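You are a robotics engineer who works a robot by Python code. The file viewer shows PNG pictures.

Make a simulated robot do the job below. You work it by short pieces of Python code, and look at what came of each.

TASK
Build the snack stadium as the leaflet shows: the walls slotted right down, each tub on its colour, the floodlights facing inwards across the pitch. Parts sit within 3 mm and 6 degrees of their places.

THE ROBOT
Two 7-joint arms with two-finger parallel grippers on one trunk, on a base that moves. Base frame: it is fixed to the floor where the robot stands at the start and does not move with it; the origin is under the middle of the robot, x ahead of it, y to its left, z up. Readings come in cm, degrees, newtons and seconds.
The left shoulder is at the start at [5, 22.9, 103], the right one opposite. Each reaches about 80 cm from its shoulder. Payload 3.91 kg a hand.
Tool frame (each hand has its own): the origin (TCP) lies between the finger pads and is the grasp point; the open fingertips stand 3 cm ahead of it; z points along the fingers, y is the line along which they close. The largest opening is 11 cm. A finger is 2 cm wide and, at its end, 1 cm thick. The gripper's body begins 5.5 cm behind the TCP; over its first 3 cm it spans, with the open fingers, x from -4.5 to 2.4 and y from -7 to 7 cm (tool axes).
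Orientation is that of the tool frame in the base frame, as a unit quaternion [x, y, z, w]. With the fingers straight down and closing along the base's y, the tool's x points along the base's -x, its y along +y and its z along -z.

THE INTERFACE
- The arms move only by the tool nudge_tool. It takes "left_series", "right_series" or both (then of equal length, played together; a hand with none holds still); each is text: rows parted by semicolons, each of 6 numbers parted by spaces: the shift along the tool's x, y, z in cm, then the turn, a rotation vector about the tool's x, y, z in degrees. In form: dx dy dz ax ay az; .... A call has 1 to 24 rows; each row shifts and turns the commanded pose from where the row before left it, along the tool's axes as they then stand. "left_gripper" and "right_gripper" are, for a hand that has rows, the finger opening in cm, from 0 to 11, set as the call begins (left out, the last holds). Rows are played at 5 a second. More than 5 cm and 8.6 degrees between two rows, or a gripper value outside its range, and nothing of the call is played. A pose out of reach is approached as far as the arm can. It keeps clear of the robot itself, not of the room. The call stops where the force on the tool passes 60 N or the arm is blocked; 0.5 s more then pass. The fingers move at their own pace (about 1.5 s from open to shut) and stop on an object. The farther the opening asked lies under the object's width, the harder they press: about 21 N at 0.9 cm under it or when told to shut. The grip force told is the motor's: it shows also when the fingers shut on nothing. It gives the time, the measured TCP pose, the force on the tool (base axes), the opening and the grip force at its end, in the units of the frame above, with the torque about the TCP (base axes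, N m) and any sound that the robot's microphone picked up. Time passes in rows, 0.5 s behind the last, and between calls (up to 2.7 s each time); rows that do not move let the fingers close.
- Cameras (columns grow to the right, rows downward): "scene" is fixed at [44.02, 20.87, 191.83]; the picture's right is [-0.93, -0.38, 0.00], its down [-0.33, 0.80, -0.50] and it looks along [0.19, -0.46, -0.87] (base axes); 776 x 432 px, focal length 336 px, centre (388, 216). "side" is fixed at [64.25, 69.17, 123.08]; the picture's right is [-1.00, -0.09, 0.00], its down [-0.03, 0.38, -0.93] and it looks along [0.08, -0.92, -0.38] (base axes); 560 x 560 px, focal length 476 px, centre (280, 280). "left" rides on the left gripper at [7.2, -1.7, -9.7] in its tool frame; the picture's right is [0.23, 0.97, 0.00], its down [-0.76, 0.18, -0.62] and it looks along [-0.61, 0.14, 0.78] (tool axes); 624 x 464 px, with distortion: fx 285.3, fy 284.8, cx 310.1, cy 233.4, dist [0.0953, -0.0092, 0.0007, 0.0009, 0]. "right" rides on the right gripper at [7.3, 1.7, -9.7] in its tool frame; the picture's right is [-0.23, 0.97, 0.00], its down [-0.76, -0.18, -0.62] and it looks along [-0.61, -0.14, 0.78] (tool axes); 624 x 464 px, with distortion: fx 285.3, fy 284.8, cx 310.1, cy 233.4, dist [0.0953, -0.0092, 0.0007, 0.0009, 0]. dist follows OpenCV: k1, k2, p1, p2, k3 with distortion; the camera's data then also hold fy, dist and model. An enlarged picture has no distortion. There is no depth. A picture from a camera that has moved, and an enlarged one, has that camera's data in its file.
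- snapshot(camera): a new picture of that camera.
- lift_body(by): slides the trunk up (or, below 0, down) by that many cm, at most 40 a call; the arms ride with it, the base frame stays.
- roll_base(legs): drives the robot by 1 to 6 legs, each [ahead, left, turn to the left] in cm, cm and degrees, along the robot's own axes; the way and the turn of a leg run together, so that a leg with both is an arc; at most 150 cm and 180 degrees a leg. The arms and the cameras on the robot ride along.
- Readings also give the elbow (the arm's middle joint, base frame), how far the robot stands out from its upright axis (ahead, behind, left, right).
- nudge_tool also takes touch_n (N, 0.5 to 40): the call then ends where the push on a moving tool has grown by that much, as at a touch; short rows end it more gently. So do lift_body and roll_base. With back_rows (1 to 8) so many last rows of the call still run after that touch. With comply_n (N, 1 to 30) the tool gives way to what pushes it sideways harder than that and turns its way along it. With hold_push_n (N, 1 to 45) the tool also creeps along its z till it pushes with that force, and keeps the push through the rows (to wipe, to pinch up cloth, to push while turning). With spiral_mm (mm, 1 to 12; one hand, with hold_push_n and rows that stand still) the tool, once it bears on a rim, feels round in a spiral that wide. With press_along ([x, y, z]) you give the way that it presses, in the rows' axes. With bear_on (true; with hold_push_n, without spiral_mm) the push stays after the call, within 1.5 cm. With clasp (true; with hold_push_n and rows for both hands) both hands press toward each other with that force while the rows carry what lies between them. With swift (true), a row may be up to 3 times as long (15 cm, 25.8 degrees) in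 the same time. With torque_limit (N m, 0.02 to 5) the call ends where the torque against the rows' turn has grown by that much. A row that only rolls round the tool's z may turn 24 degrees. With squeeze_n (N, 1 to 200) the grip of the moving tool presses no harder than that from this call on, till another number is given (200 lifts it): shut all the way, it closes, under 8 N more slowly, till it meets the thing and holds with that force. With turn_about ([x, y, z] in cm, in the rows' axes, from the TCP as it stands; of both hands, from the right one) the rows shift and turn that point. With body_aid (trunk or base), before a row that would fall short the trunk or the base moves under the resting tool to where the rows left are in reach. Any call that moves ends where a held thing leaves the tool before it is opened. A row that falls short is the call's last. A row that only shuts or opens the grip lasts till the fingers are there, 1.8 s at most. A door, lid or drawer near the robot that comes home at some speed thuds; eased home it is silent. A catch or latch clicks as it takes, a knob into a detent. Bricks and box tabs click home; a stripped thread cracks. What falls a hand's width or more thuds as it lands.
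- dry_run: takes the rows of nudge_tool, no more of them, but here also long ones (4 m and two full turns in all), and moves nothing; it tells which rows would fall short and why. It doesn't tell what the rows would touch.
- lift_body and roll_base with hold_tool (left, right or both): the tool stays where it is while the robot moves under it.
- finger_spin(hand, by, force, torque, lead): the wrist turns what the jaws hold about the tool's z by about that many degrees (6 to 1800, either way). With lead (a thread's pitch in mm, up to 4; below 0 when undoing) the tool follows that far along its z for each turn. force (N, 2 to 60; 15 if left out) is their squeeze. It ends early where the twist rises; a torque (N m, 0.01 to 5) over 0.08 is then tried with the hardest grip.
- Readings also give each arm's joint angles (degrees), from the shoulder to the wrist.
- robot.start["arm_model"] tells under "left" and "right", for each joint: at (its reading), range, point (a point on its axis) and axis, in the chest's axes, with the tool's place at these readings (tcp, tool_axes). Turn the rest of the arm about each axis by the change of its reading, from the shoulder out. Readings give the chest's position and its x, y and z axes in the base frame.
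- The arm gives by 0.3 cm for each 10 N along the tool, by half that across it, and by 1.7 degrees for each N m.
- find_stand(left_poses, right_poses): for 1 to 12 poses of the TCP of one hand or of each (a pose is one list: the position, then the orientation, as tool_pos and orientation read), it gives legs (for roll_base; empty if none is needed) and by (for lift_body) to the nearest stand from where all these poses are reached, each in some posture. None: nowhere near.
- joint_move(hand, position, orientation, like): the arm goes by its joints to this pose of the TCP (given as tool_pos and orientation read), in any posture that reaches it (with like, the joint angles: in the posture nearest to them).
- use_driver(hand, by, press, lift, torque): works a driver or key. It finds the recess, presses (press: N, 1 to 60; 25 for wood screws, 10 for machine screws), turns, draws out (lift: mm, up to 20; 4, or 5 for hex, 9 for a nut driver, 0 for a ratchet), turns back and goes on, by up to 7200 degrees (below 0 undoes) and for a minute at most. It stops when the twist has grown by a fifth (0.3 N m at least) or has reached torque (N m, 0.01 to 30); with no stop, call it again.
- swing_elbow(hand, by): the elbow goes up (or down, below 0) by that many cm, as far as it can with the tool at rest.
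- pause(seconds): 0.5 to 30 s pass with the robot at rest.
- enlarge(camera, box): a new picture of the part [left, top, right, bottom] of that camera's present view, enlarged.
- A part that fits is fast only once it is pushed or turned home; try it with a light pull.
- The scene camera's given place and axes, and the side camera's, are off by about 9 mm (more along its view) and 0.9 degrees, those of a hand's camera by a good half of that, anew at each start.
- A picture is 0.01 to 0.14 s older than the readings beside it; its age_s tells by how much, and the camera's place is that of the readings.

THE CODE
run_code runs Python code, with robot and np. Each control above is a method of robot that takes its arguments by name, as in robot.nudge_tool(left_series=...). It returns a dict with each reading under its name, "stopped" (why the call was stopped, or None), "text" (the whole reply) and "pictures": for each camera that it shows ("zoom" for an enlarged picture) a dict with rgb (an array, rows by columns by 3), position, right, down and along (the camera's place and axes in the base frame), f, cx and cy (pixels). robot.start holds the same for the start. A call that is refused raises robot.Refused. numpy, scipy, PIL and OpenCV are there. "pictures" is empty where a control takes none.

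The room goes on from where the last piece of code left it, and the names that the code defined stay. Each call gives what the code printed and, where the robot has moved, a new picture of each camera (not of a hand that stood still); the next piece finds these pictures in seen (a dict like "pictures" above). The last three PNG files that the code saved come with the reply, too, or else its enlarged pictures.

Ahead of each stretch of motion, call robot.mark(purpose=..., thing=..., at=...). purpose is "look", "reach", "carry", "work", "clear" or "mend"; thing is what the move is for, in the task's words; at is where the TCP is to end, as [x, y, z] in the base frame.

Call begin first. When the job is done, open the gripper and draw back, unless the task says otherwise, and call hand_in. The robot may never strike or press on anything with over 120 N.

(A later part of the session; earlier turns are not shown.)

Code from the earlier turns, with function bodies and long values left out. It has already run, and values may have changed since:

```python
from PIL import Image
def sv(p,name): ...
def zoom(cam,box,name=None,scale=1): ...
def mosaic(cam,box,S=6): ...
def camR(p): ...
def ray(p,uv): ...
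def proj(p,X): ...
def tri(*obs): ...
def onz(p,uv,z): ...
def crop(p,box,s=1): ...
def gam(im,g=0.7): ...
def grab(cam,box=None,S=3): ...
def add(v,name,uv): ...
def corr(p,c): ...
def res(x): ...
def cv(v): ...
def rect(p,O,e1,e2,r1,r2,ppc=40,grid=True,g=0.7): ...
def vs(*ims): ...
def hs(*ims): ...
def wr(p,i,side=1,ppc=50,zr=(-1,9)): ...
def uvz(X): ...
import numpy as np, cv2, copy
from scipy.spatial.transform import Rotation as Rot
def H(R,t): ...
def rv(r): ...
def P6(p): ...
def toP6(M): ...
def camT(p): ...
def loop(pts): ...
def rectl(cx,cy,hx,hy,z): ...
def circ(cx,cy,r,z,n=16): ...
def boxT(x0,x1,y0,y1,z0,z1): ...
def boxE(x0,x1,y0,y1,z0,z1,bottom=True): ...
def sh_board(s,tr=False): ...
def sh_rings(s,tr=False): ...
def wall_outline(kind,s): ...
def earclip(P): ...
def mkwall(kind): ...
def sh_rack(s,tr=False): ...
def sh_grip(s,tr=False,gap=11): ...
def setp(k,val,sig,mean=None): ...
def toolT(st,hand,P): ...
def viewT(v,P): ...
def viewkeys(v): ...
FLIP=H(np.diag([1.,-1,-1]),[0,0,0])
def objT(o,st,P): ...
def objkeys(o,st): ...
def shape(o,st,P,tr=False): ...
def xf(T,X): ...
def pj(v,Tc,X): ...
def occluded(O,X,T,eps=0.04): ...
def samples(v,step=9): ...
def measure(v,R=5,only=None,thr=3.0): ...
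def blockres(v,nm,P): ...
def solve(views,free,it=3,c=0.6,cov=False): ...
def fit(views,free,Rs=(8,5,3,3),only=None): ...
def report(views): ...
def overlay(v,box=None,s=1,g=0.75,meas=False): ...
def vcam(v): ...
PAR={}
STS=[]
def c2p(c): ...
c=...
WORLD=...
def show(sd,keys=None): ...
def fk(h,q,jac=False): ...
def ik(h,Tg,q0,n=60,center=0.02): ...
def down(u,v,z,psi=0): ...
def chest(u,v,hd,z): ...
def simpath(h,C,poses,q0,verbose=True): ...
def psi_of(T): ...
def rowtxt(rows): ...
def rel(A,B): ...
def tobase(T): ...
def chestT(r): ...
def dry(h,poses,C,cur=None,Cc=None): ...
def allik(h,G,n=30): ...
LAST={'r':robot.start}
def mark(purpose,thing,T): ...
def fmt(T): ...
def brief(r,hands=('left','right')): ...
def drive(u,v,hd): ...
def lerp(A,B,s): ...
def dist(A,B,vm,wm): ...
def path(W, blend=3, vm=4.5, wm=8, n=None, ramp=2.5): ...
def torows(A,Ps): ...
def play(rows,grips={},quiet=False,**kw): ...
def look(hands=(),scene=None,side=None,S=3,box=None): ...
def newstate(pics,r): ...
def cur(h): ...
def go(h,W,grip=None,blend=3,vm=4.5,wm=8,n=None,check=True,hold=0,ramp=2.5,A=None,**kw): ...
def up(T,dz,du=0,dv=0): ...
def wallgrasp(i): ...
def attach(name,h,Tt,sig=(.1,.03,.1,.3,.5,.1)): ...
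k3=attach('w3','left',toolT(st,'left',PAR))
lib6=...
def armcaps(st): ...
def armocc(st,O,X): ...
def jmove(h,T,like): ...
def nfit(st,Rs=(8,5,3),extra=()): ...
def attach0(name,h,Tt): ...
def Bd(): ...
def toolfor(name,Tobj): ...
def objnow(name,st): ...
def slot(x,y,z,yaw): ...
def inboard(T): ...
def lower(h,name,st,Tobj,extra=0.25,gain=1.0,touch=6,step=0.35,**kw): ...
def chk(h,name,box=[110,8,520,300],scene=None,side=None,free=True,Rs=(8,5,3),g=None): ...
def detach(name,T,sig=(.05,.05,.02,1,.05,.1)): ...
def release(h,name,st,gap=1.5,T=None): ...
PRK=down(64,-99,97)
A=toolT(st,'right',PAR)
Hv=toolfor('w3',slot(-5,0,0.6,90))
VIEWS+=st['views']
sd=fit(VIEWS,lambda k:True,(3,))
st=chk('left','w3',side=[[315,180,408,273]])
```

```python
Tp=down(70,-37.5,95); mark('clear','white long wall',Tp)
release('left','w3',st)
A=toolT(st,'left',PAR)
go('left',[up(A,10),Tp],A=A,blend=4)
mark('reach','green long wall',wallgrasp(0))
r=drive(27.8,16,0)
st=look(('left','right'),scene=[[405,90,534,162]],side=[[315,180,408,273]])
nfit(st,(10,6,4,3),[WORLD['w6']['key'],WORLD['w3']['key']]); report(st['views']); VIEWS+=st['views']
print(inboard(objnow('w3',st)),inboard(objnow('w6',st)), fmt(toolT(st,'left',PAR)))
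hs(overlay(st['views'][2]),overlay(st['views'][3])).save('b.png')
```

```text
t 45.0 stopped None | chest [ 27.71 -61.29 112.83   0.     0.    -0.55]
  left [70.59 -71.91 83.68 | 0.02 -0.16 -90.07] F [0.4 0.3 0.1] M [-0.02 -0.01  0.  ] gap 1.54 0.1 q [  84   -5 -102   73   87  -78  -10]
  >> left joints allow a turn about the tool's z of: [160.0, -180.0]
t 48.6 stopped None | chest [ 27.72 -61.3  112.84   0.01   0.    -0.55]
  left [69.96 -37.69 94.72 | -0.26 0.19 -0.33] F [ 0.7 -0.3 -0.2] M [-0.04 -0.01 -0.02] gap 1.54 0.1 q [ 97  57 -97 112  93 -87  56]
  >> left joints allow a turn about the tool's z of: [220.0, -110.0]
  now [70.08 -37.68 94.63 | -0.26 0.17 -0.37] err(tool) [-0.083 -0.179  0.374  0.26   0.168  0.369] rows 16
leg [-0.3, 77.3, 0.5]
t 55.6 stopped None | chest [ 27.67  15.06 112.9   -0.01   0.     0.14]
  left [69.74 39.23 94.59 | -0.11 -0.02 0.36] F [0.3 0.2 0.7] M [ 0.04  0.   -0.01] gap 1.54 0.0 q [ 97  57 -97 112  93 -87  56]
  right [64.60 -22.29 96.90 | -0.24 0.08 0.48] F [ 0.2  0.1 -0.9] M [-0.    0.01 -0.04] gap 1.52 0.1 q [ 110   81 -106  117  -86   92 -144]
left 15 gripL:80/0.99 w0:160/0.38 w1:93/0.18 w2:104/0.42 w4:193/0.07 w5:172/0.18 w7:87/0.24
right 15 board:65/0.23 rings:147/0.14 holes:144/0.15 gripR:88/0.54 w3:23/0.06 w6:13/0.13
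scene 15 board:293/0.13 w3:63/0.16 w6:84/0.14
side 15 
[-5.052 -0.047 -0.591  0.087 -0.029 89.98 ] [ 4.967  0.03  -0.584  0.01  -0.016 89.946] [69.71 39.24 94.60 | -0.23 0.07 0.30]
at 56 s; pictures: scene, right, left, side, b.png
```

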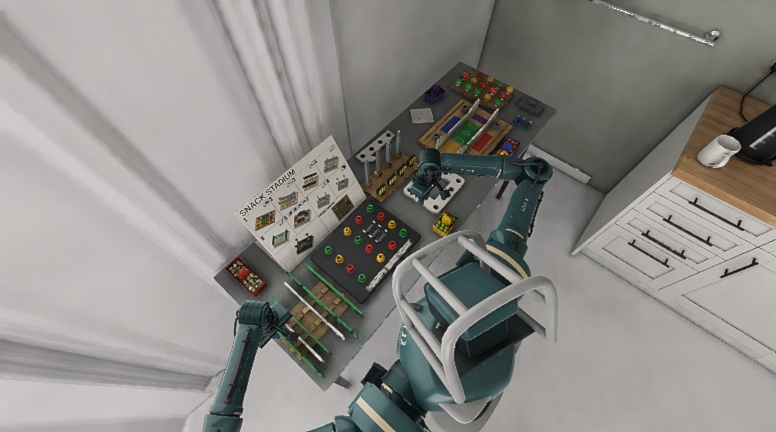

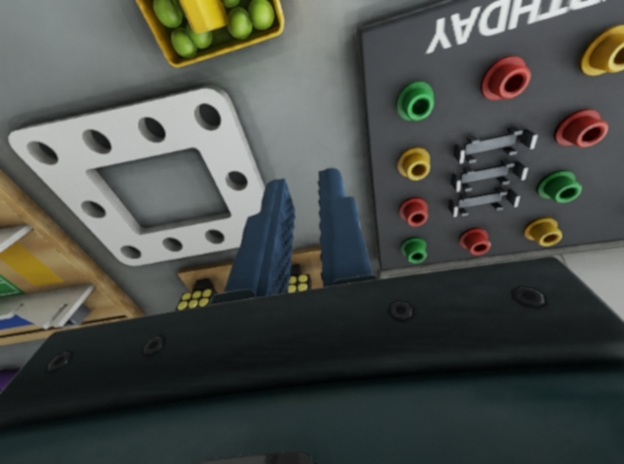

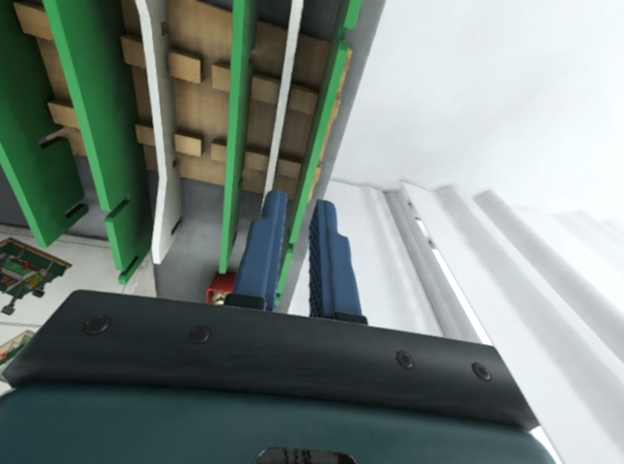

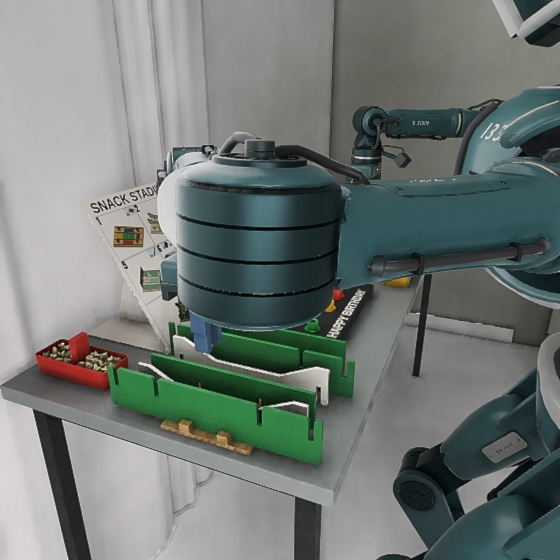

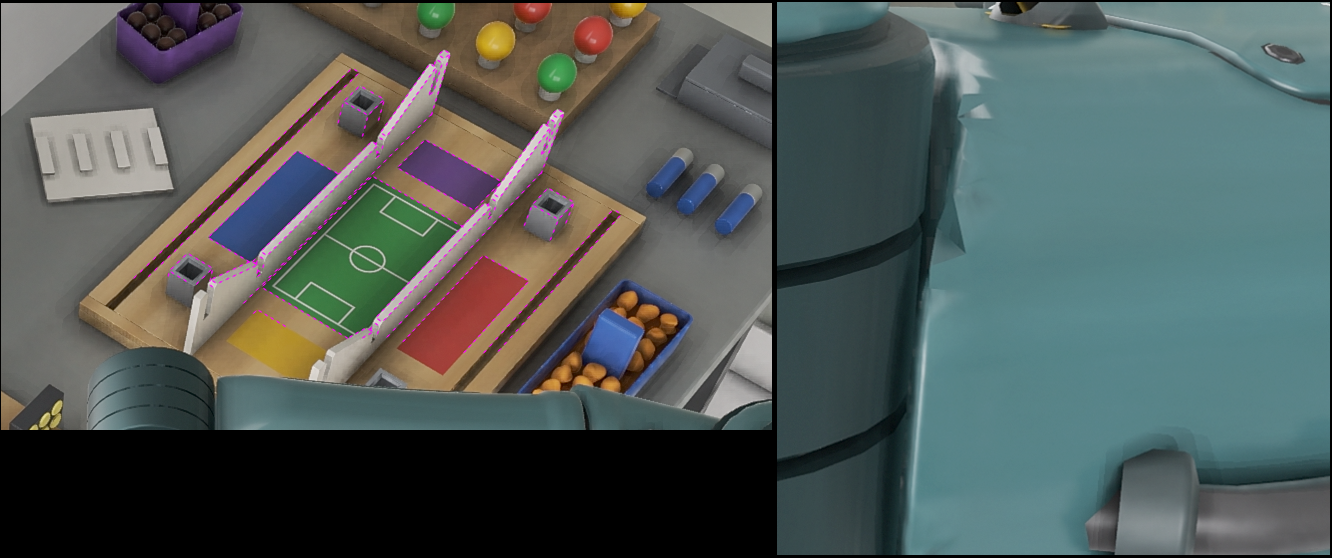

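```python
def go2(Ws,As={},grips={},blend=4,delay={},vm=4.5,**kw):
    rows={}
    for h,W in Ws.items():
        A=As[h] if h in As else cur(h); rows[h]=[np.zeros(6)]*delay.get(h,0)+torows(A,path([A]+list(W),blend,vm))
    n=max(len(r) for r in rows.values()); rows={h:r+[np.zeros(6)]*(n-len(r)) for h,r in rows.items()}
    t=robot.dry_run(**{h+'_series':rowtxt(r[:24]) for h,r in rows.items()})['text']
    if 'every row is in reach' not in t: raise RuntimeError(t)
    r=play(rows,grips,**kw)
    for h,W in Ws.items(): print('  ',h,'err',rel(W[-1],cur(h)).round(2),'rows',n)
    return r
def blank(): Image.new('RGB',(4,4)).save('z.png')
def pickwall(h,i,A):
    G=wallgrasp(i); Hv=G.copy(); Hv[2,3]=89.2
    go(h,[Hv,G] if A[2,3]>90.5 else [G],A=A,vm=2.6,blend=2)
    st=look((h,),box=[110,8,520,300]); nfit(st); T=toolT(st,h,PAR); err=rel(G,T); print('grasp err',err); report(st['views'])
    if abs(err[1])>.27: raise RuntimeError('off centre')
    play({h:[np.zeros(6)]},{h:0}); attach0('w%d'%i,h,T); blank()
    assert .35<LAST['r'][h+'_finger_gap']<.7
    return G,T
G,T=pickwall('left',0,toolT(st,'left',PAR))
```

```text
t 57.1 stopped None | chest [ 27.68  15.02 112.9   -0.     0.01   0.14]
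  left [70.10 40.19 85.72 | -0.04 0.23 -0.22] F [-0.5  0.5 -0.4] M [-0.01 -0.03  0.03] gap 1.54 0.1 q [  87   56 -101  109   84  -78   54]
  >> left joints allow a turn about the tool's z of: [220.0, -120.0]
  now [70.08 40.19 85.68 | -0.06 0.27 -0.16] err(tool) [-0.007  0.068 -0.056  0.055  0.267  0.086] rows 6
grasp err [-0.045  0.071 -0.059  0.157  0.218  0.128]
left 16 gripL:86/0.86 w0:117/0.77 w1:118/0.18 w2:91/0.30 w4:23/0.26
t 57.9 stopped None | chest [ 27.68  15.02 112.9    0.     0.     0.14]
  left [70.09 40.18 85.74 | -0.04 0.23 -0.22] F [-0.7  0.8  0.9] M [ 0.05 -0.03  0.01] gap 0.55 21.1 q [  87   56 -101  109   84  -78   54]
  >> left joints allow a turn about the tool's z of: [220.0, -120.0]
h_w0_17 [ 0.018  0.    -7.059  0.     0.237  0.   ]
at 58 s; pictures: scene, left, side
```

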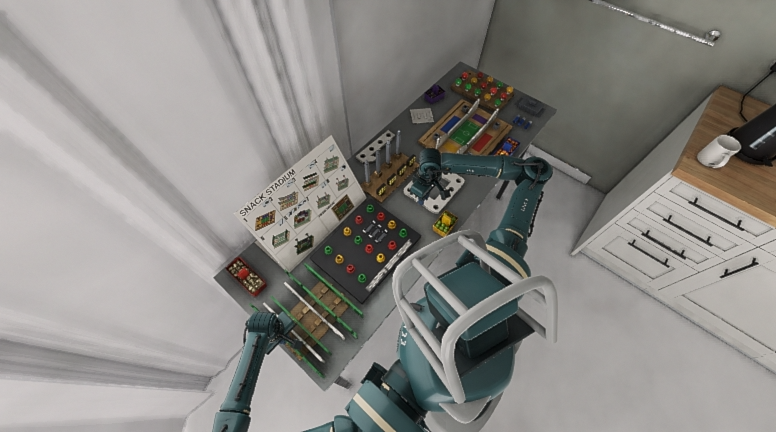

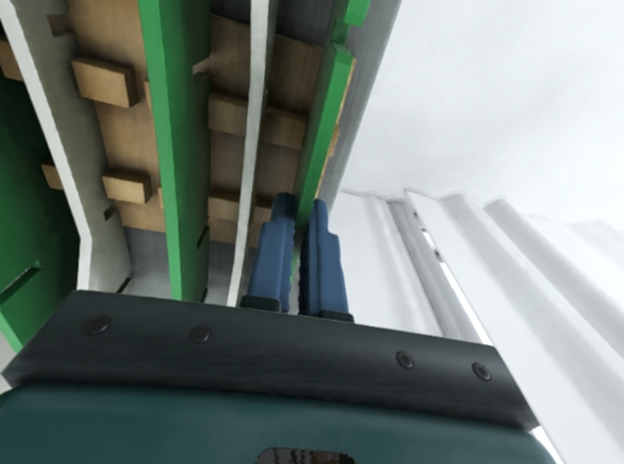

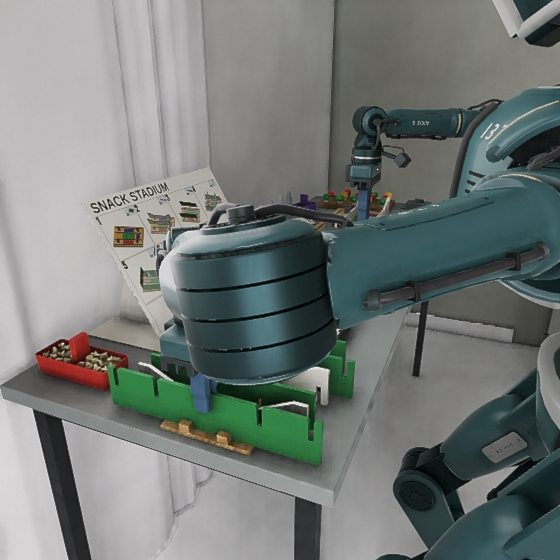

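```python
G5=wallgrasp(5); Hv=G5.copy(); Hv[2,3]=92
mark('reach','green long wall',G5)
go2({'left':[up(G,11),down(66,50,98)],'right':[up(Hv,3),Hv]},As={'left':lerp(T,G,.5),'right':toolT(STS[15],'right',PAR)},blend=3)
st=look(('right',)); nfit(st); report(st['views']); VIEWS+=st['views']
G,T=pickwall('right',5,toolT(st,'right',PAR))
```

```text
t 61.1 stopped None | chest [ 27.68  15.02 112.85  -0.     0.01   0.14]
  left [65.81 50.00 97.97 | 0.03 -0.23 0.25] F [ 0.4  0.2 -0.5] M [-0.06 -0.03 -0.02] gap 0.54 21.0 q [102  76 -96 116  95 -94  40]
  right [70.01 25.22 91.92 | -0.19 -0.26 -0.11] F [ 0.7 -0.4  0. ] M [0.01 0.   0.  ] gap 1.52 0.1 q [  96   -4 -101   78  -81   80  -99]
  >> left joints allow a turn about the tool's z of: [210.0, -130.0] / right joints allow a turn about the tool's z of: [290.0, -70.0]
   left err [ 0.2   0.02  0.06 -0.09 -0.22 -0.21] rows 14
   right err [ 0.01  0.07  0.16  0.13 -0.19 -0.01] rows 14
right 17 rings:87/0.21 gripR:71/0.85 w1:148/0.16 w2:96/0.28 w4:90/0.21 w5:51/0.29 w7:66/0.21
t 62.2 stopped None | chest [ 27.68  15.02 112.85  -0.     0.01   0.14]
  right [70.06 25.09 85.59 | 0.19 0.26 -0.11] F [0.1 0.9 0.1] M [-0.01  0.01  0.03] gap 1.52 0.1 q [  90   -5 -106   76  -86   75 -100]
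  >> right joints allow a turn about the tool's z of: [270.0, -70.0]
  now [70.07 25.10 85.62 | 0.23 0.18 -0.11] err(tool) [-0.026 -0.039  0.001 -0.23   0.184  0.02 ] rows 4
grasp err [ 0.004 -0.07  -0.015 -0.157  0.111 -0.017]
right 18 gripR:85/0.84 w2:56/0.36 w4:89/0.20 w5:49/0.31 w7:61/0.36
t 62.8 stopped None | chest [ 27.67  15.01 112.85   0.    -0.01   0.14]
  right [69.95 25.06 85.75 | 0.19 0.26 -0.11] F [-0.1 -1.2  1.9] M [-0.02  0.06 -0.01] gap 0.52 20.6 q [  90   -5 -106   76  -86   75  -99]
  >> right joints allow a turn about the tool's z of: [270.0, -70.0]
h_w5_19 [-0.018  0.    -7.015  0.     0.119  0.   ]
at 63 s; pictures: scene, right, left, side
```

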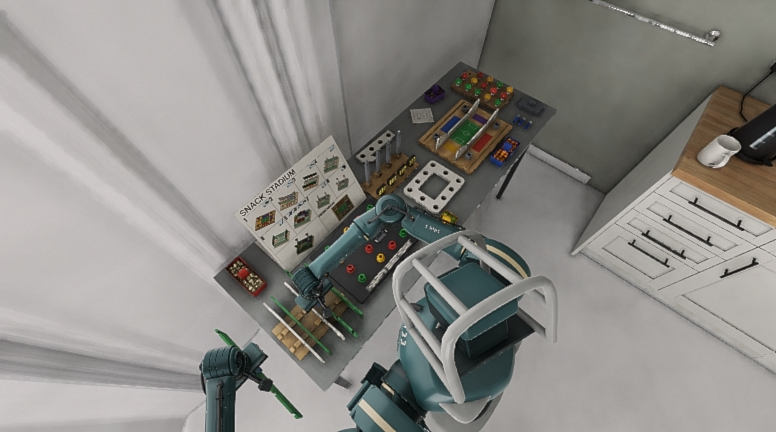

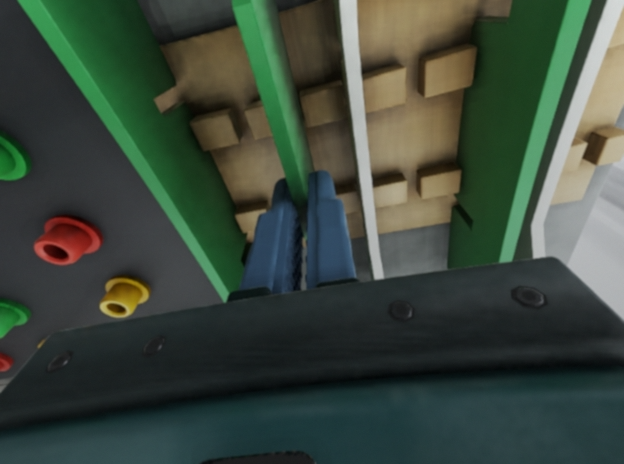

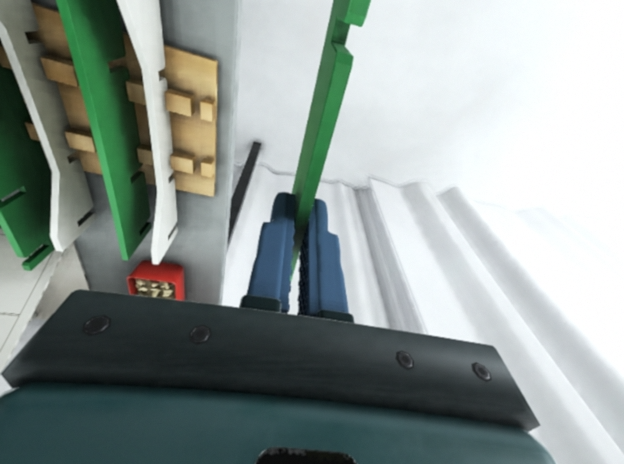

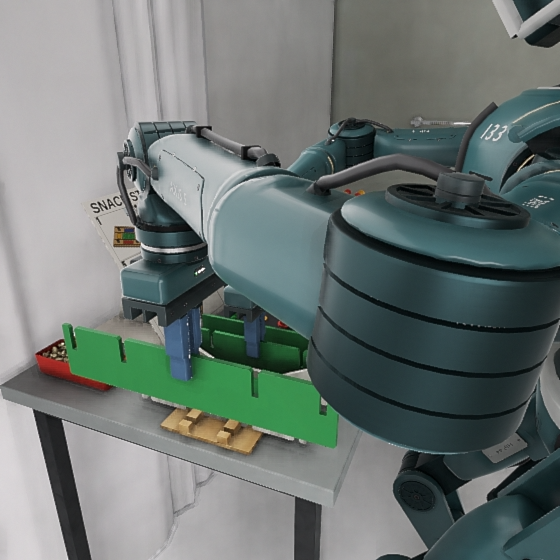

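```python
def hover(h,name,Tobj,A=None,via=8,scene=None,side=None,extra=(),blend=4):
    Hv=toolfor(name,Tobj); go(h,[up(Hv,via),Hv],A=A,blend=blend)
    return seehold(h,name,scene,side,extra)
def seehold(h,name,scene=None,side=None,extra=()):
    st=look((h,),scene=scene,side=side)
    nfit(st,(8,5,3),list(extra)); sd=fit([v for v in VIEWS if v['st']['world'].get(name,{}).get('key')==WORLD[name]['key']]+st['views'],lambda k:k.startswith('n_') or k==WORLD[name]['key'] or k in extra,(3,3))
    VIEWS.extend(st['views']); report(st['views']); print(WORLD[name]['key'],PAR[WORLD[name]['key']],'n',PAR['n_%s_%d'%(h,st['id'])])
    print(name,'in board',inboard(objnow(name,st))); return st
Tg=toolfor('w5',slot(12,0,-.6,90)); mark('carry','green long wall',Tg)
go('right',[up(G,10),up(G,12.5,-2,-6)],A=lerp(T,G,.5),blend=2)
r=drive(28,-62,0)
st=look(('left','right'),scene=[[385,85,514,157]],side=[[285,160,450,245]])
nfit(st,(12,8,5,3),(WORLD['w0']['key'],WORLD['w5']['key'])); VIEWS+=st['views']; report(st['views']); print(PAR[WORLD['w0']['key']],PAR[WORLD['w5']['key']])
st=hover('right','w5',slot(12,0,.6,90),A=toolT(st,'right',PAR),scene=[[405,85,534,157]],side=[[290,180,383,273]])
overlay(st['views'][0],s=.6).save('a.png'); hs(overlay(st['views'][1]),overlay(st['views'][2])).save('b.png')
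```

```text
t 64.4 stopped None | chest [ 27.49  14.96 113.04   0.     0.01   0.14]
  right [67.78 19.02 98.20 | 0.21 0.15 -0.11] F [-0.3 -0.7 -1.2] M [ 0.01 -0.01  0.  ] gap 0.55 20.4 q [103   9 -97  94 -77  84 -96]
  >> right joints allow a turn about the tool's z of: [310.0, -70.0]
  now [67.78 19.00 98.18 | 0.16 0.13 -0.16] err(tool) [ 0.266 -0.148 -0.053 -0.164  0.128  0.075] rows 6
leg [0.4, -77.0, -0.1]
t 71.3 stopped None | chest [ 28.41 -61.73 113.01   0.02   0.01   0.56]
  left [66.30 -26.35 97.97 | 0.15 -0.21 0.48] F [-0.3  0.7 -1.4] M [0.02 0.02 0.  ] gap 0.51 20.8 q [102  76 -96 116  95 -94  40]
  right [68.69 -57.34 98.12 | 0.21 0.15 0.48] F [ 0.1  1.1 -1. ] M [-0.02  0.    0.02] gap 0.55 21.1 q [103   9 -97  94 -77  84 -96]
left 19 board:7/0.11 rings:199/0.21 holes:180/0.17 gripL:46/1.84 w0:108/0.32 w7:21/0.33
right 19 board:453/0.31 holes:90/0.17 gripR:51/1.21 w3:227/0.27 w5:48/0.41 w6:155/0.19
scene 19 board:141/0.13 w3:39/0.13 w5:128/0.30 w6:5/0.18
side 19 board:108/0.20 holes:12/0.06 gripL:6/0.68 gripR:4/0.67 w0:126/0.21 w3:14/0.23 w5:73/0.31 w6:12/0.13
[ 0.013  0.023 -7.095  0.169  0.167 -0.013] [-0.098  0.004 -7.122 -0.047  0.179  0.003]
t 74.9 stopped None | chest [ 28.43 -61.56 113.04  -0.     0.01   0.56]
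  right [87.64 -71.95 87.12 | 0.02 -0.16 -89.91] F [ 0.4  0.3 -1.3] M [-0.03  0.01 -0.01] gap 0.55 20.9 q [  91   14 -108   56  -79   76  -49]
  >> right joints allow a turn about the tool's z of: [220.0, -120.0]
  now [87.60 -71.84 87.15 | 0.03 -0.15 -89.94] err(tool) [ 0.003 -0.091  0.197 -0.099 -0.324 -0.126] rows 15
right 20 board:245/0.21 gripR:56/0.78 w3:54/0.36 w5:49/0.23 w6:121/0.32
scene 20 board:222/0.13 w3:83/0.17 w5:39/0.15 w6:66/0.14
side 20 board:74/0.20 rings:4/0.07 holes:141/0.08 gripL:6/1.06 gripR:7/0.30 w0:92/0.19 w3:12/0.08 w5:23/0.12 w6:12/0.20
h_w5_19 [-0.09   0.001 -7.124 -0.109  0.251  0.039] n [-0.038 -0.012 -0.038  0.099  0.048 -0.095]
w5 in board [11.899 -0.061  0.44  -0.062  0.348 90.256]
at 75 s; pictures: scene, right, left, side, a.png, b.png
```

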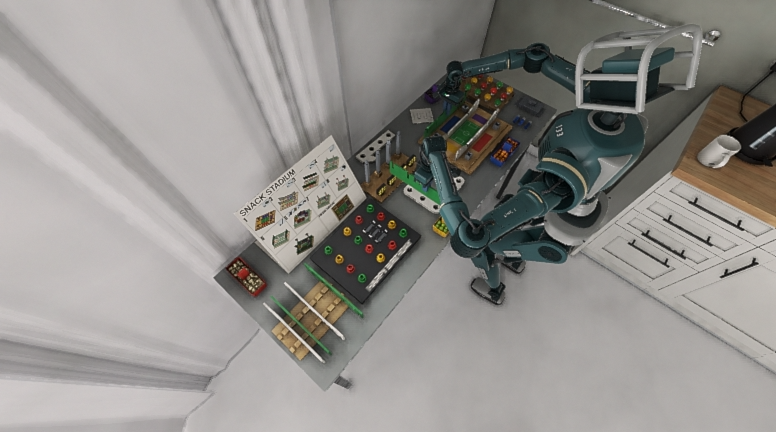

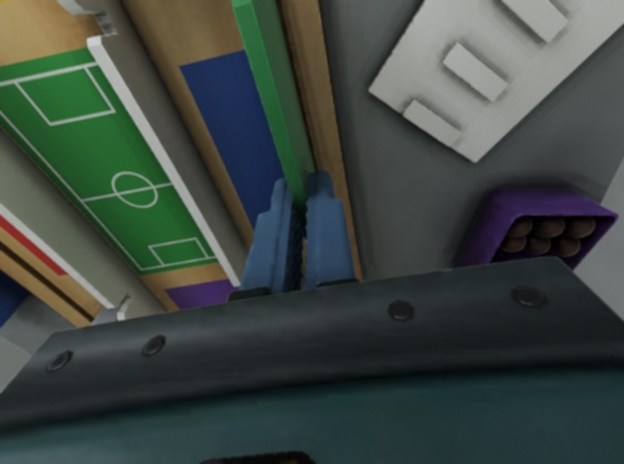

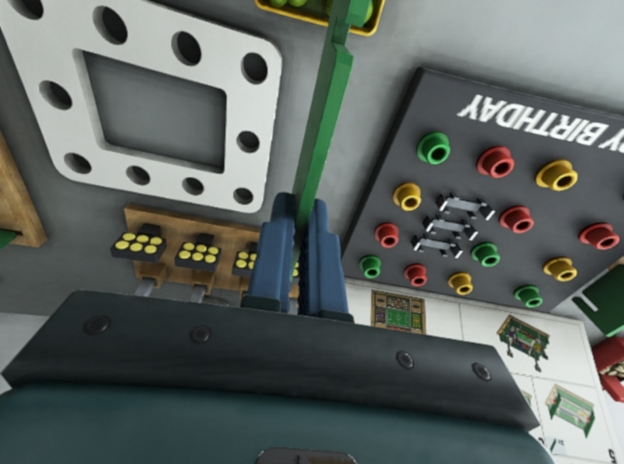

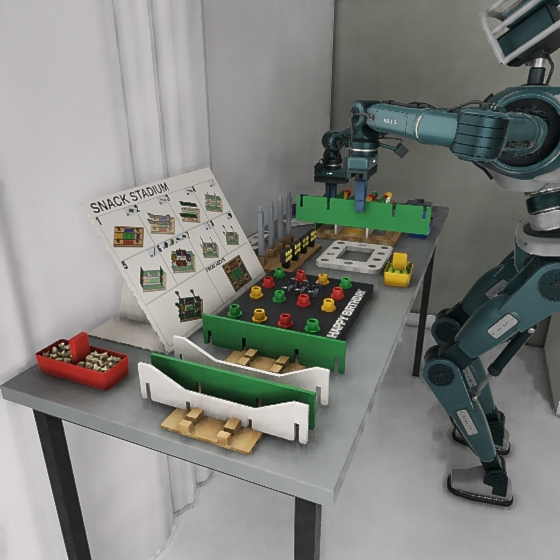

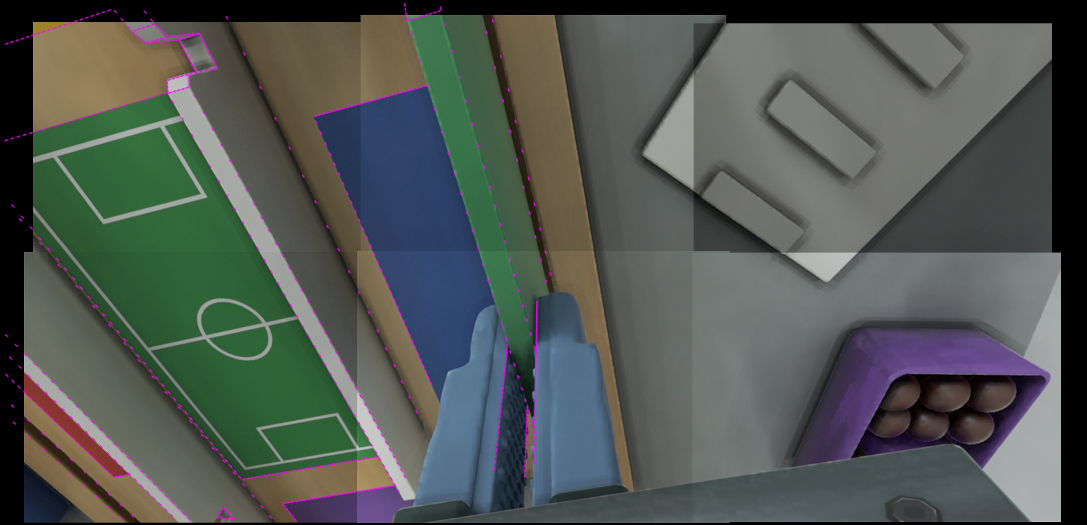

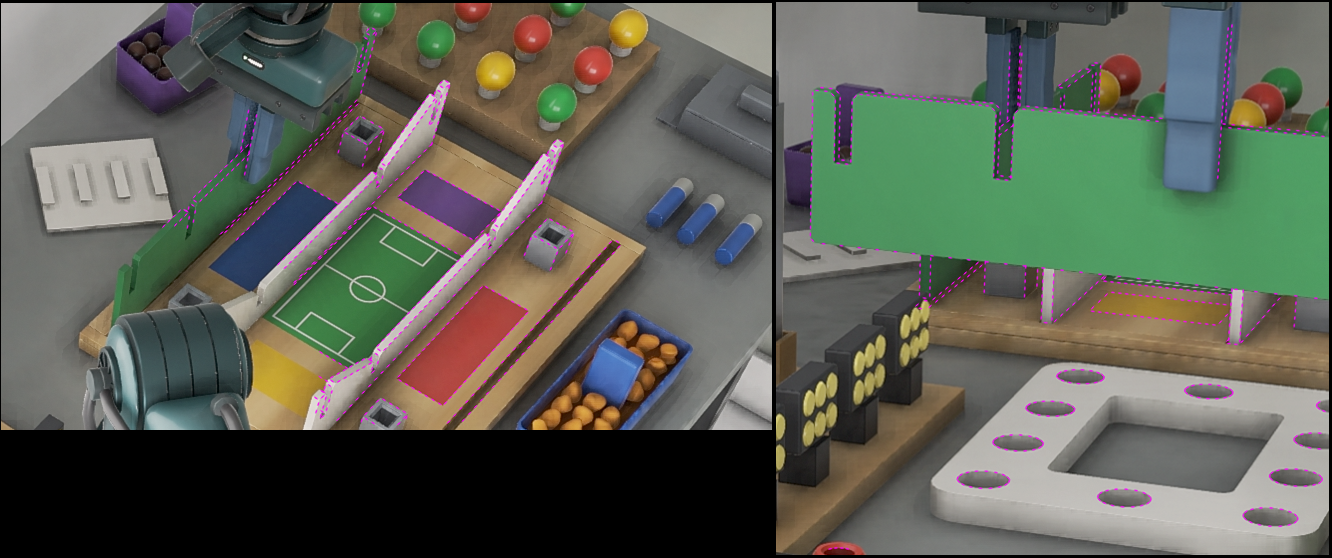

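```python
def trim(h,name,st,Tobj,gain=.7,n=2):
    A=toolT(st,h,PAR); G=toolfor(name,Tobj); dz=A[2,3]-G[2,3]; Hc=up(lerp(A,up(G,dz),gain),-dz)
    before=inboard(objnow(name,st)); want=inboard(Hc@FLIP@P6(PAR[WORLD[name]['key']]))
    play({h:torows(A,[lerp(A,Hc,(i+1)/n) for i in range(n)])})
    st=chk(h,name,free=False,box=[10,8,614,300]); print('cmd',want-before,'got',inboard(objnow(name,st))-before); blank(); return st
st=trim('right','w5',st,slot(12,0,.22,90))
```

```text
t 75.4 stopped None | chest [ 28.44 -61.57 113.04   0.     0.01   0.56]
  right [87.76 -71.83 87.06 | -0.37 0.27 -90.48] F [-0.4 -0.  -0.3] M [-0.04  0.02 -0.01] gap 0.55 21.4 q [  91   13 -108   54  -79   76  -49]
  >> right joints allow a turn about the tool's z of: [220.0, -120.0]
right 21 board:244/0.26 gripR:49/0.84 w3:47/0.38 w5:39/0.42 w6:124/0.38
h_w5_19 [-0.09   0.001 -7.124 -0.109  0.251  0.039] n [-0.048 -0.017  0.006  0.012  0.083 -0.053]
w5 in board [12.054  0.003  0.341  0.226 -0.051 89.692]
cmd [ 0.07   0.043 -0.22   0.043 -0.243 -0.179] got [ 0.155  0.065 -0.099  0.288 -0.399 -0.564]
at 75 s; pictures: scene, side
```

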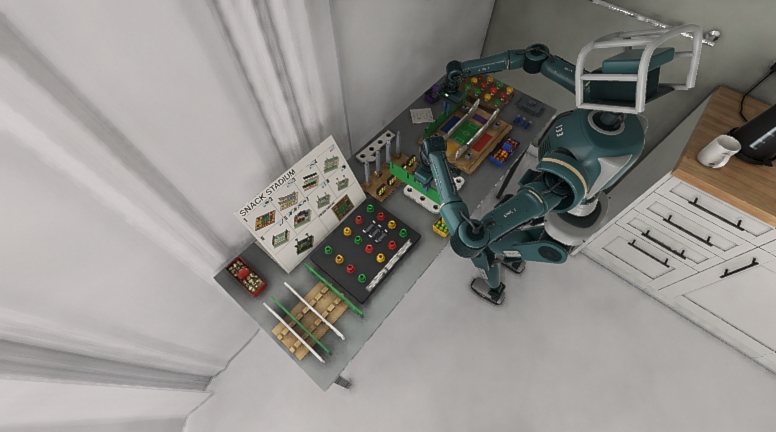

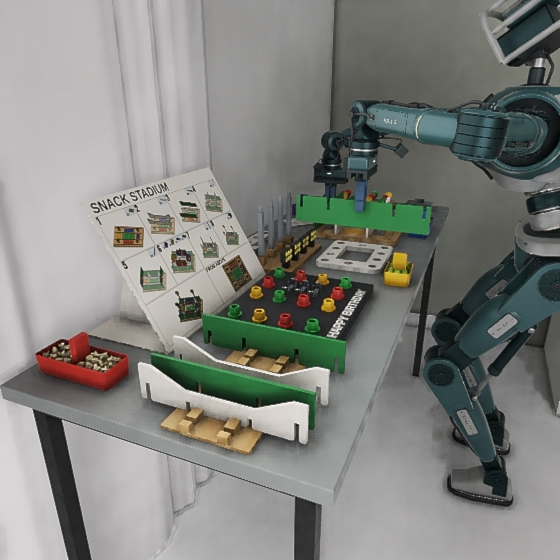

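```python
def qs(i,h): return np.array(STS[i]['r'][h+'_joint angles'])
def jw(i,h):
    C=chestT(STS[i]['r']); T,J,pt=fk(h,qs(i,h),True); J=J.copy(); J[:3]=C[:3,:3]@J[:3]*np.pi/180; J[3:]=C[:3,:3]@J[3:]/20; return J
def dw(A,B): return np.r_[B[:3,3]-A[:3,3],np.degrees(Rot.from_matrix(B[:3,:3]@A[:3,:3].T).as_rotvec())]
for h,i,j in(('right',20,21),('left',3,4),('right',11,12),('left',13,14)):
    J=jw(i,h); d=dw(toolT(STS[i],h,PAR),toolT(STS[j],h,PAR)); print(h,i,j); print(J.round(2)); print('got',d,'dq',qs(j,h)-qs(i,h)); 
    N=np.linalg.svd(J)[2][-1]; dq=np.linalg.pinv(J)@d; dq+=N*(N@(qs(j,h)-qs(i,h))); print('dq from vision',dq,'null',N)
    if i==20:
        A=toolT(STS[i],h,PAR); G=toolfor('w5',slot(12,0,.22,90)); dz=A[2,3]-G[2,3]; Hc=up(lerp(A,up(G,dz),.7),-dz); c=dw(A,Hc)
    elif i==3: c=dw(toolT(STS[i],h,PAR),wallgrasp(3))
    else: continue
    dc=np.linalg.pinv(J)@c; dc+=N*(N@(qs(j,h)-qs(i,h))); print('cmd',c,'dq cmd',dc,'excess',dq-dc)
```

```text
right 20 21
[[ 0.45  0.22  0.1  -0.43 -0.21 -0.25  0.  ]
 [ 0.   -0.93  0.46  0.41  0.24 -0.22  0.  ]
 [ 0.94  0.    0.43 -0.1  -0.    0.   -0.  ]
 [ 0.01  0.02  0.97  0.05  0.73 -0.66 -0.  ]
 [-1.    0.   -0.23  0.3   0.64  0.75 -0.  ]
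 [ 0.   -1.    0.02  0.95 -0.24 -0.   -1.  ]]
got [ 0.191  0.015 -0.099  0.399  0.287 -0.565] dq [-0.3 -0.4  0.3 -1.3  0.4  0.2 -0.4]
dq from vision [-0.363 -0.341  0.281 -1.207  0.389  0.129 -0.334] null [-0.3    0.094  0.663 -0.    -0.601  0.311  0.061]
cmd [ 0.076  0.012 -0.22   0.243  0.043 -0.18 ] dq cmd [-0.328 -0.105  0.099 -0.457  0.05  -0.211 -0.161] excess [-0.035 -0.236  0.181 -0.75   0.339  0.34  -0.173]
left 3 4
[[ 0.52  0.14  0.34 -0.52 -0.3   0.12 -0.  ]
 [-0.    0.7  -0.35 -0.32 -0.12 -0.31 -0.  ]
 [ 0.65 -0.01  0.52  0.07 -0.    0.   -0.  ]
 [-0.    0.1  -0.76 -0.24 -0.36 -0.93 -0.  ]
 [-1.   -0.   -0.64  0.18  0.9  -0.37  0.01]
 [-0.    1.    0.07 -0.95  0.26 -0.    1.  ]]
got [-0.013  0.317  0.054  0.388  0.299  0.489] dq [ 0.1  0.3  0.  -0.1  0.2 -0.5  0.1]
dq from vision [ 0.08   0.259  0.021 -0.07   0.252 -0.486  0.099] null [ 0.529 -0.096 -0.664 -0.     0.289  0.425  0.071]
cmd [-0.024  0.235  0.016  0.303  0.132  0.41 ] dq cmd [ 0.024  0.213  0.003  0.032  0.034 -0.327  0.218] excess [ 0.056  0.045  0.019 -0.101  0.218 -0.159 -0.119]
right 11 12
[[ 0.49  0.22  0.16 -0.52 -0.25 -0.2   0.  ]
 [-0.   -0.82  0.49  0.35  0.19 -0.27  0.  ]
 [ 0.84  0.01  0.5  -0.08  0.    0.   -0.  ]
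 [-0.01  0.04  0.94  0.09  0.57 -0.8  -0.  ]
 [-1.   -0.   -0.35  0.33  0.76  0.6  -0.  ]
 [ 0.   -1.    0.04  0.94 -0.32  0.   -1.  ]]
got [-0.059  0.055 -1.093  0.005 -0.032  0.063] dq [-1.2 -0.4 -0.3 -0.7 -0.7 -0.9  0. ]
dq from vision [-1.155 -0.306 -0.307 -0.468 -0.751 -0.949  0.033] null [-0.382  0.137  0.64  -0.    -0.518  0.393  0.055]
left 13 14
[[ 0.49  0.58  0.   -0.57 -0.32  0.06 -0.  ]
 [-0.    0.7  -0.43 -0.15 -0.06 -0.33  0.  ]
 [ 0.67 -0.05  0.52  0.01  0.    0.    0.  ]
 [-0.01  0.08 -0.99 -0.06 -0.18 -0.98  0.  ]
 [-1.   -0.    0.09  0.19  0.96 -0.18  0.  ]
 [ 0.    1.    0.08 -0.98  0.2   0.    1.  ]]
got [-0.132 -0.193 -1.153 -0.107 -0.054  0.011] dq [-1.3 -0.5 -0.7 -0.9 -1.   0.9  0. ]
dq from vision [-1.264 -0.464 -0.636 -0.669 -0.997  0.946  0.071] null [ 0.419 -0.082 -0.548 -0.     0.57   0.439  0.012]
at 75 s; pictures: none, as the robot has not moved
```

```python
LOG=[]
_play=play
def play(rows,grips={},quiet=False,**kw):
    r=_play(rows,grips,quiet,**kw); LOG.append(dict(rows={h:np.array(x) for h,x in rows.items()},kw=kw,nst=len(STS),r={k:v for k,v in LAST['r'].items() if k!='pictures'},stopped=r['stopped'])); return r
lower('right','w5',st,slot(12,0,-.6,90),gain=.45,step=.22)
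st=chk('right','w5',scene=[[405,85,534,157]]); blank()
```

```text
t 77.3 stopped stopped in row 6 (right hand): the force on the tool changed by as much as was asked; the commanded pose now lies on the row's line, as far along as the tool got | chest [ 28.42 -61.56 113.03   0.    -0.01   0.57]
  right [87.76 -71.78 86.33 | 0.09 0.51 -90.16] F [-0.9 -0.1  1.1] M [0.02 0.01 0.04] gap 0.55 21.1 q [  90   13 -108   55  -79   75  -49]
  >> right joints allow a turn about the tool's z of: [220.0, -120.0] / stopped in row 6 (right hand): the force on the tool changed by as much as was asked; the commanded pose now lies on the row's line, as far along as the tool got
right 22 board:141/0.14 gripR:58/0.82 w5:36/0.29 w6:67/0.43
scene 22 board:244/0.14 w3:82/0.18 w5:41/0.22 w6:66/0.14
h_w5_22 [-0.052 -0.003 -7.098 -0.128 -0.172  0.094] n [-0.029 -0.042 -0.046  0.03   0.064 -0.005]
w5 in board [12.046  0.126 -0.345 -0.201 -0.759 89.91 ]
at 77 s; pictures: scene, right, side
```

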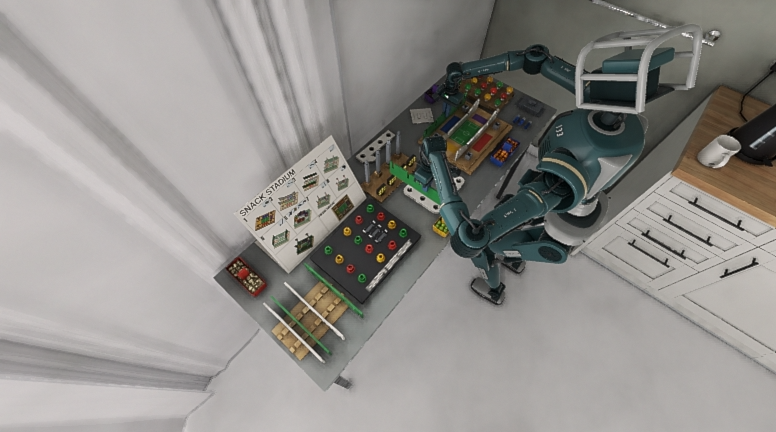

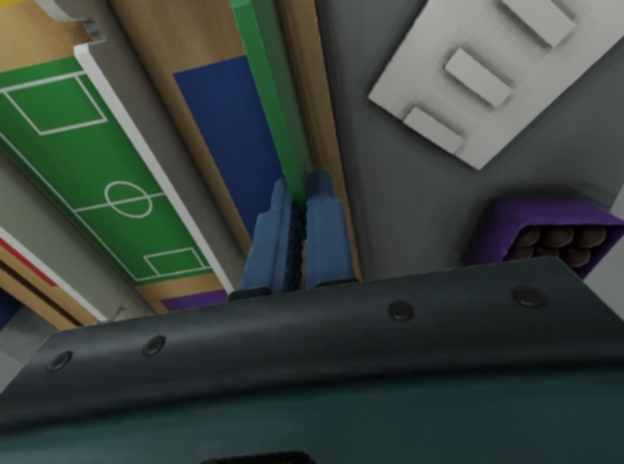

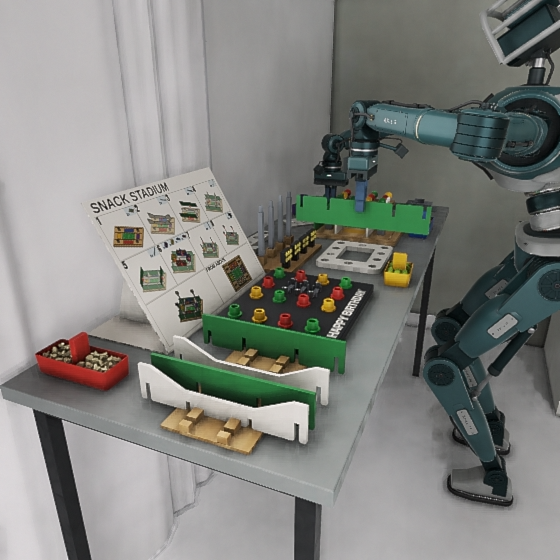

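```python
mark('work','green long wall',toolfor('w5',slot(12,0,-.6,90)))
lower('right','w5',st,slot(12,-.02,-.6,90),gain=.8,step=.15,extra=.35,touch=10)
st=chk('right','w5',scene=[[405,85,534,157]]); overlay(st['views'][1],s=1.5).save('a.png')
```

```text
t 79.1 stopped stopped in row 5 (right hand): the force on the tool changed by as much as was asked; the commanded pose now lies on the row's line, as far along as the tool got | chest [ 28.42 -61.56 113.03   0.    -0.01   0.57]
  right [87.79 -71.77 86.32 | -0.05 0.32 -90.16] F [ 1.1 -0.5  0.8] M [0.03 0.04 0.  ] gap 0.55 21.1 q [  90   13 -108   55  -80   76  -49]
  >> right joints allow a turn about the tool's z of: [220.0, -120.0] / stopped in row 5 (right hand): the force on the tool changed by as much as was asked; the commanded pose now lies on the row's line, as far along as the tool got
right 23 board:141/0.13 gripR:56/0.77 w5:32/0.11 w6:66/0.43
scene 23 board:244/0.14 w3:83/0.19 w5:41/0.26 w6:66/0.14
h_w5_23 [-0.028 -0.005 -7.1   -0.141 -0.434  0.114] n [-0.019 -0.082 -0.012 -0.016  0.063  0.03 ]
w5 in board [12.064  0.118 -0.352 -0.157 -0.757 89.977]
at 79 s; pictures: scene, side, a.png
```

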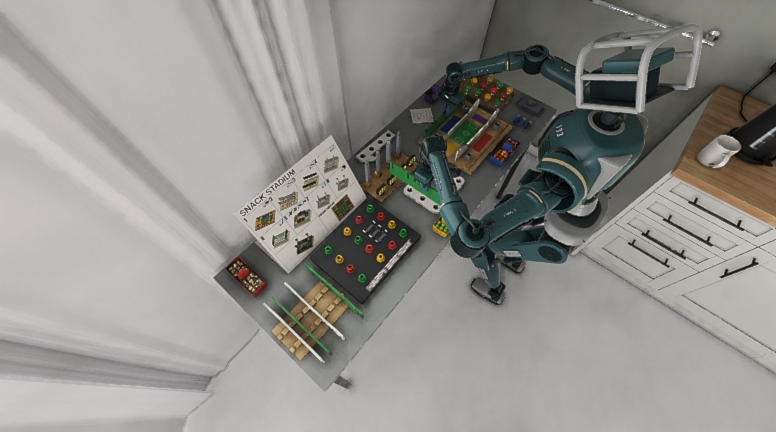

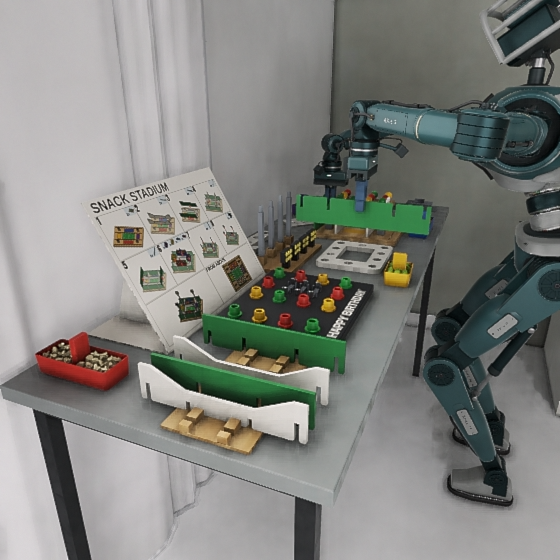

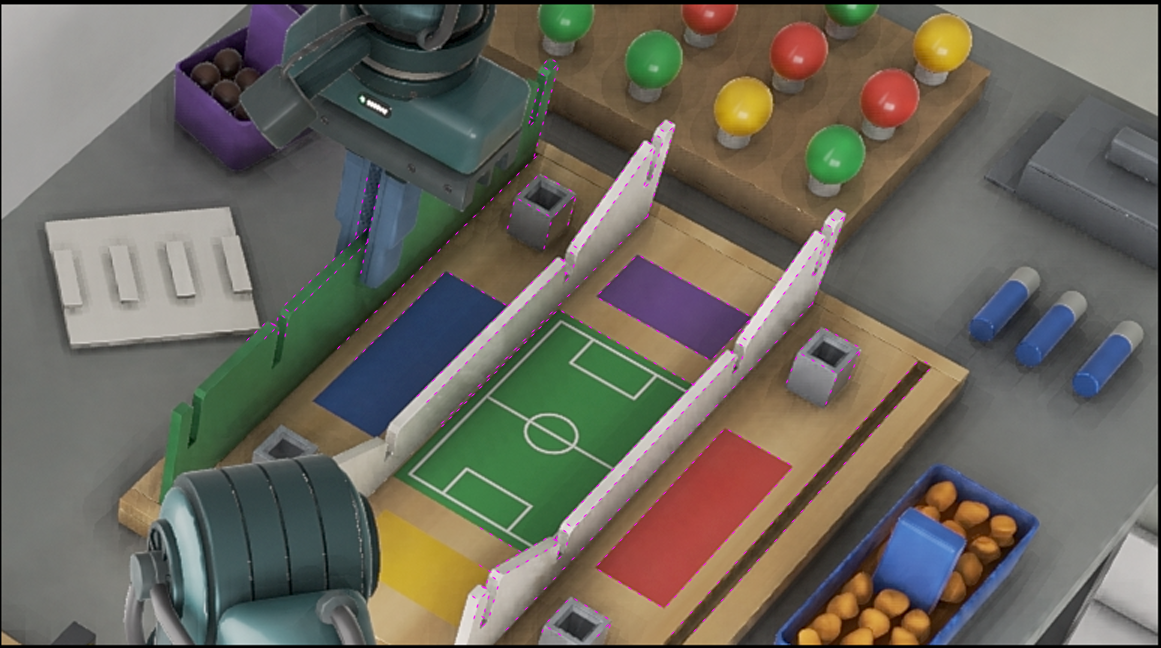

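```python
lib6=lib6.replace("(P[1],P[3],7),(P[3],P[3]+1e-3,8.2),(P[3],P[5],5.5),(P[5],P[5]+1e-3,7)","(P[1],P[3],6),(P[3],P[3]+1e-3,7),(P[3],P[5],4.5),(P[5],P[5]+1e-3,5)"); exec(lib6)
for s_ in STS: s_.pop('caps',None)
st=chk('right','w5',scene=[[405,85,534,157]],side=[[290,180,383,273]],box=[10,8,614,300])
hs(overlay(st['views'][1],[60,220,260,400],4),Image.fromarray(gam(crop(st['views'][2],[100,220,260,340],5)['rgb'])),overlay(st['views'][2],[100,220,260,340],3)).save('a.png')
```

```text
right 24 board:230/0.32 gripR:49/0.84 w3:34/0.45 w5:39/0.42 w6:126/0.41
scene 24 board:261/0.13 w3:87/0.18 w5:58/0.18 w6:72/0.14
side 24 board:74/0.21 rings:4/0.07 holes:141/0.07 gripL:6/1.10 gripR:6/0.40 w0:91/0.21 w3:12/0.10 w5:19/0.30 w6:12/0.21
h_w5_24 [-0.03  -0.005 -7.097 -0.127 -0.424  0.132] n [-0.018 -0.088  0.003  0.005  0.05   0.001]
w5 in board [12.056  0.117 -0.364 -0.122 -0.733 90.023]
at 79 s; pictures: none, as the robot has not moved
```

View /workdir/runs/start0/a.png

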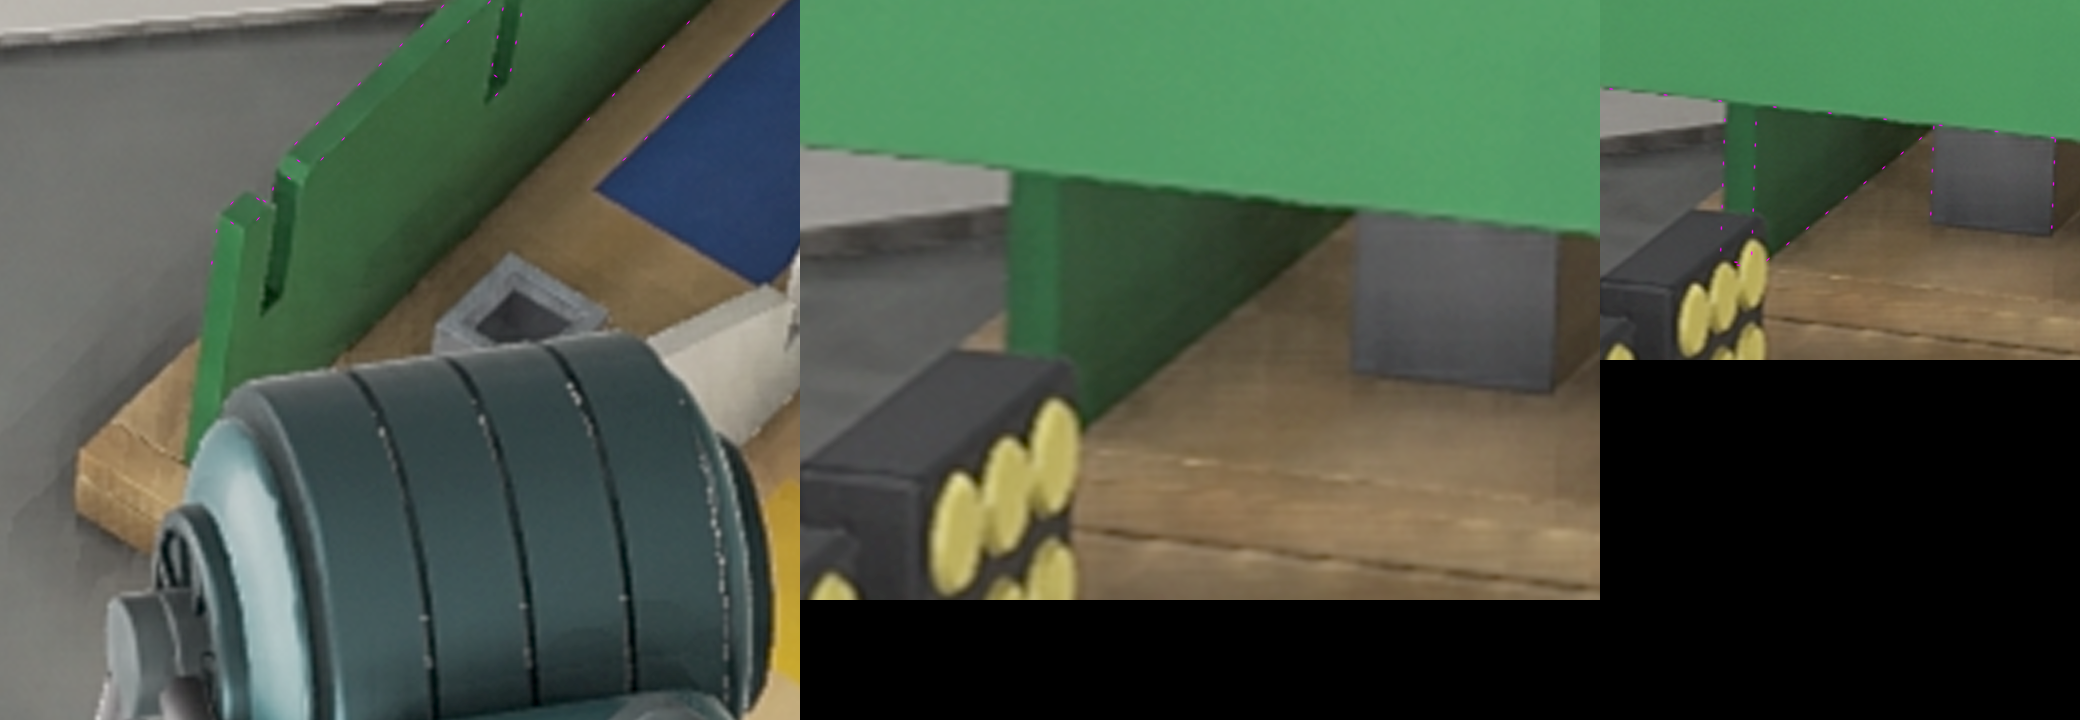

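```python
A=toolT(st,'right',PAR)
Ps=[up(A,0.02,-.02,-.08),up(A,0.03,-.04,-.17),up(A,0.03,-.04,-.17)]+[up(A,-.14*i,-.04,-.17) for i in range(1,5)]
play({'right':torows(A,Ps)},touch_n=10)
st=chk('right','w5',scene=[[405,85,534,157]]); blank()
```

```text
t 80.7 stopped None | chest [ 28.37 -61.56 113.05  -0.01  -0.03   0.56]
  right [87.70 -71.94 86.05 | 0.01 -0.57 -90.16] F [-0.9  0.1  6.2] M [-0.05  0.1  -0.01] gap 0.55 21.0 q [  90   13 -108   54  -80   76  -49]
  >> right joints allow a turn about the tool's z of: [220.0, -120.0]
right 25 board:141/0.14 gripR:58/0.69 w5:39/0.26 w6:64/0.39
scene 25 board:261/0.14 w3:87/0.17 w5:51/0.16 w6:73/0.15
h_w5_25 [-0.032 -0.009 -7.108 -0.175 -0.402  0.097] n [-0.056  0.002 -0.046  0.009  0.034 -0.004]
w5 in board [12.036 -0.092 -0.586 -0.149  0.113 89.961]
at 81 s; pictures: scene, side
```

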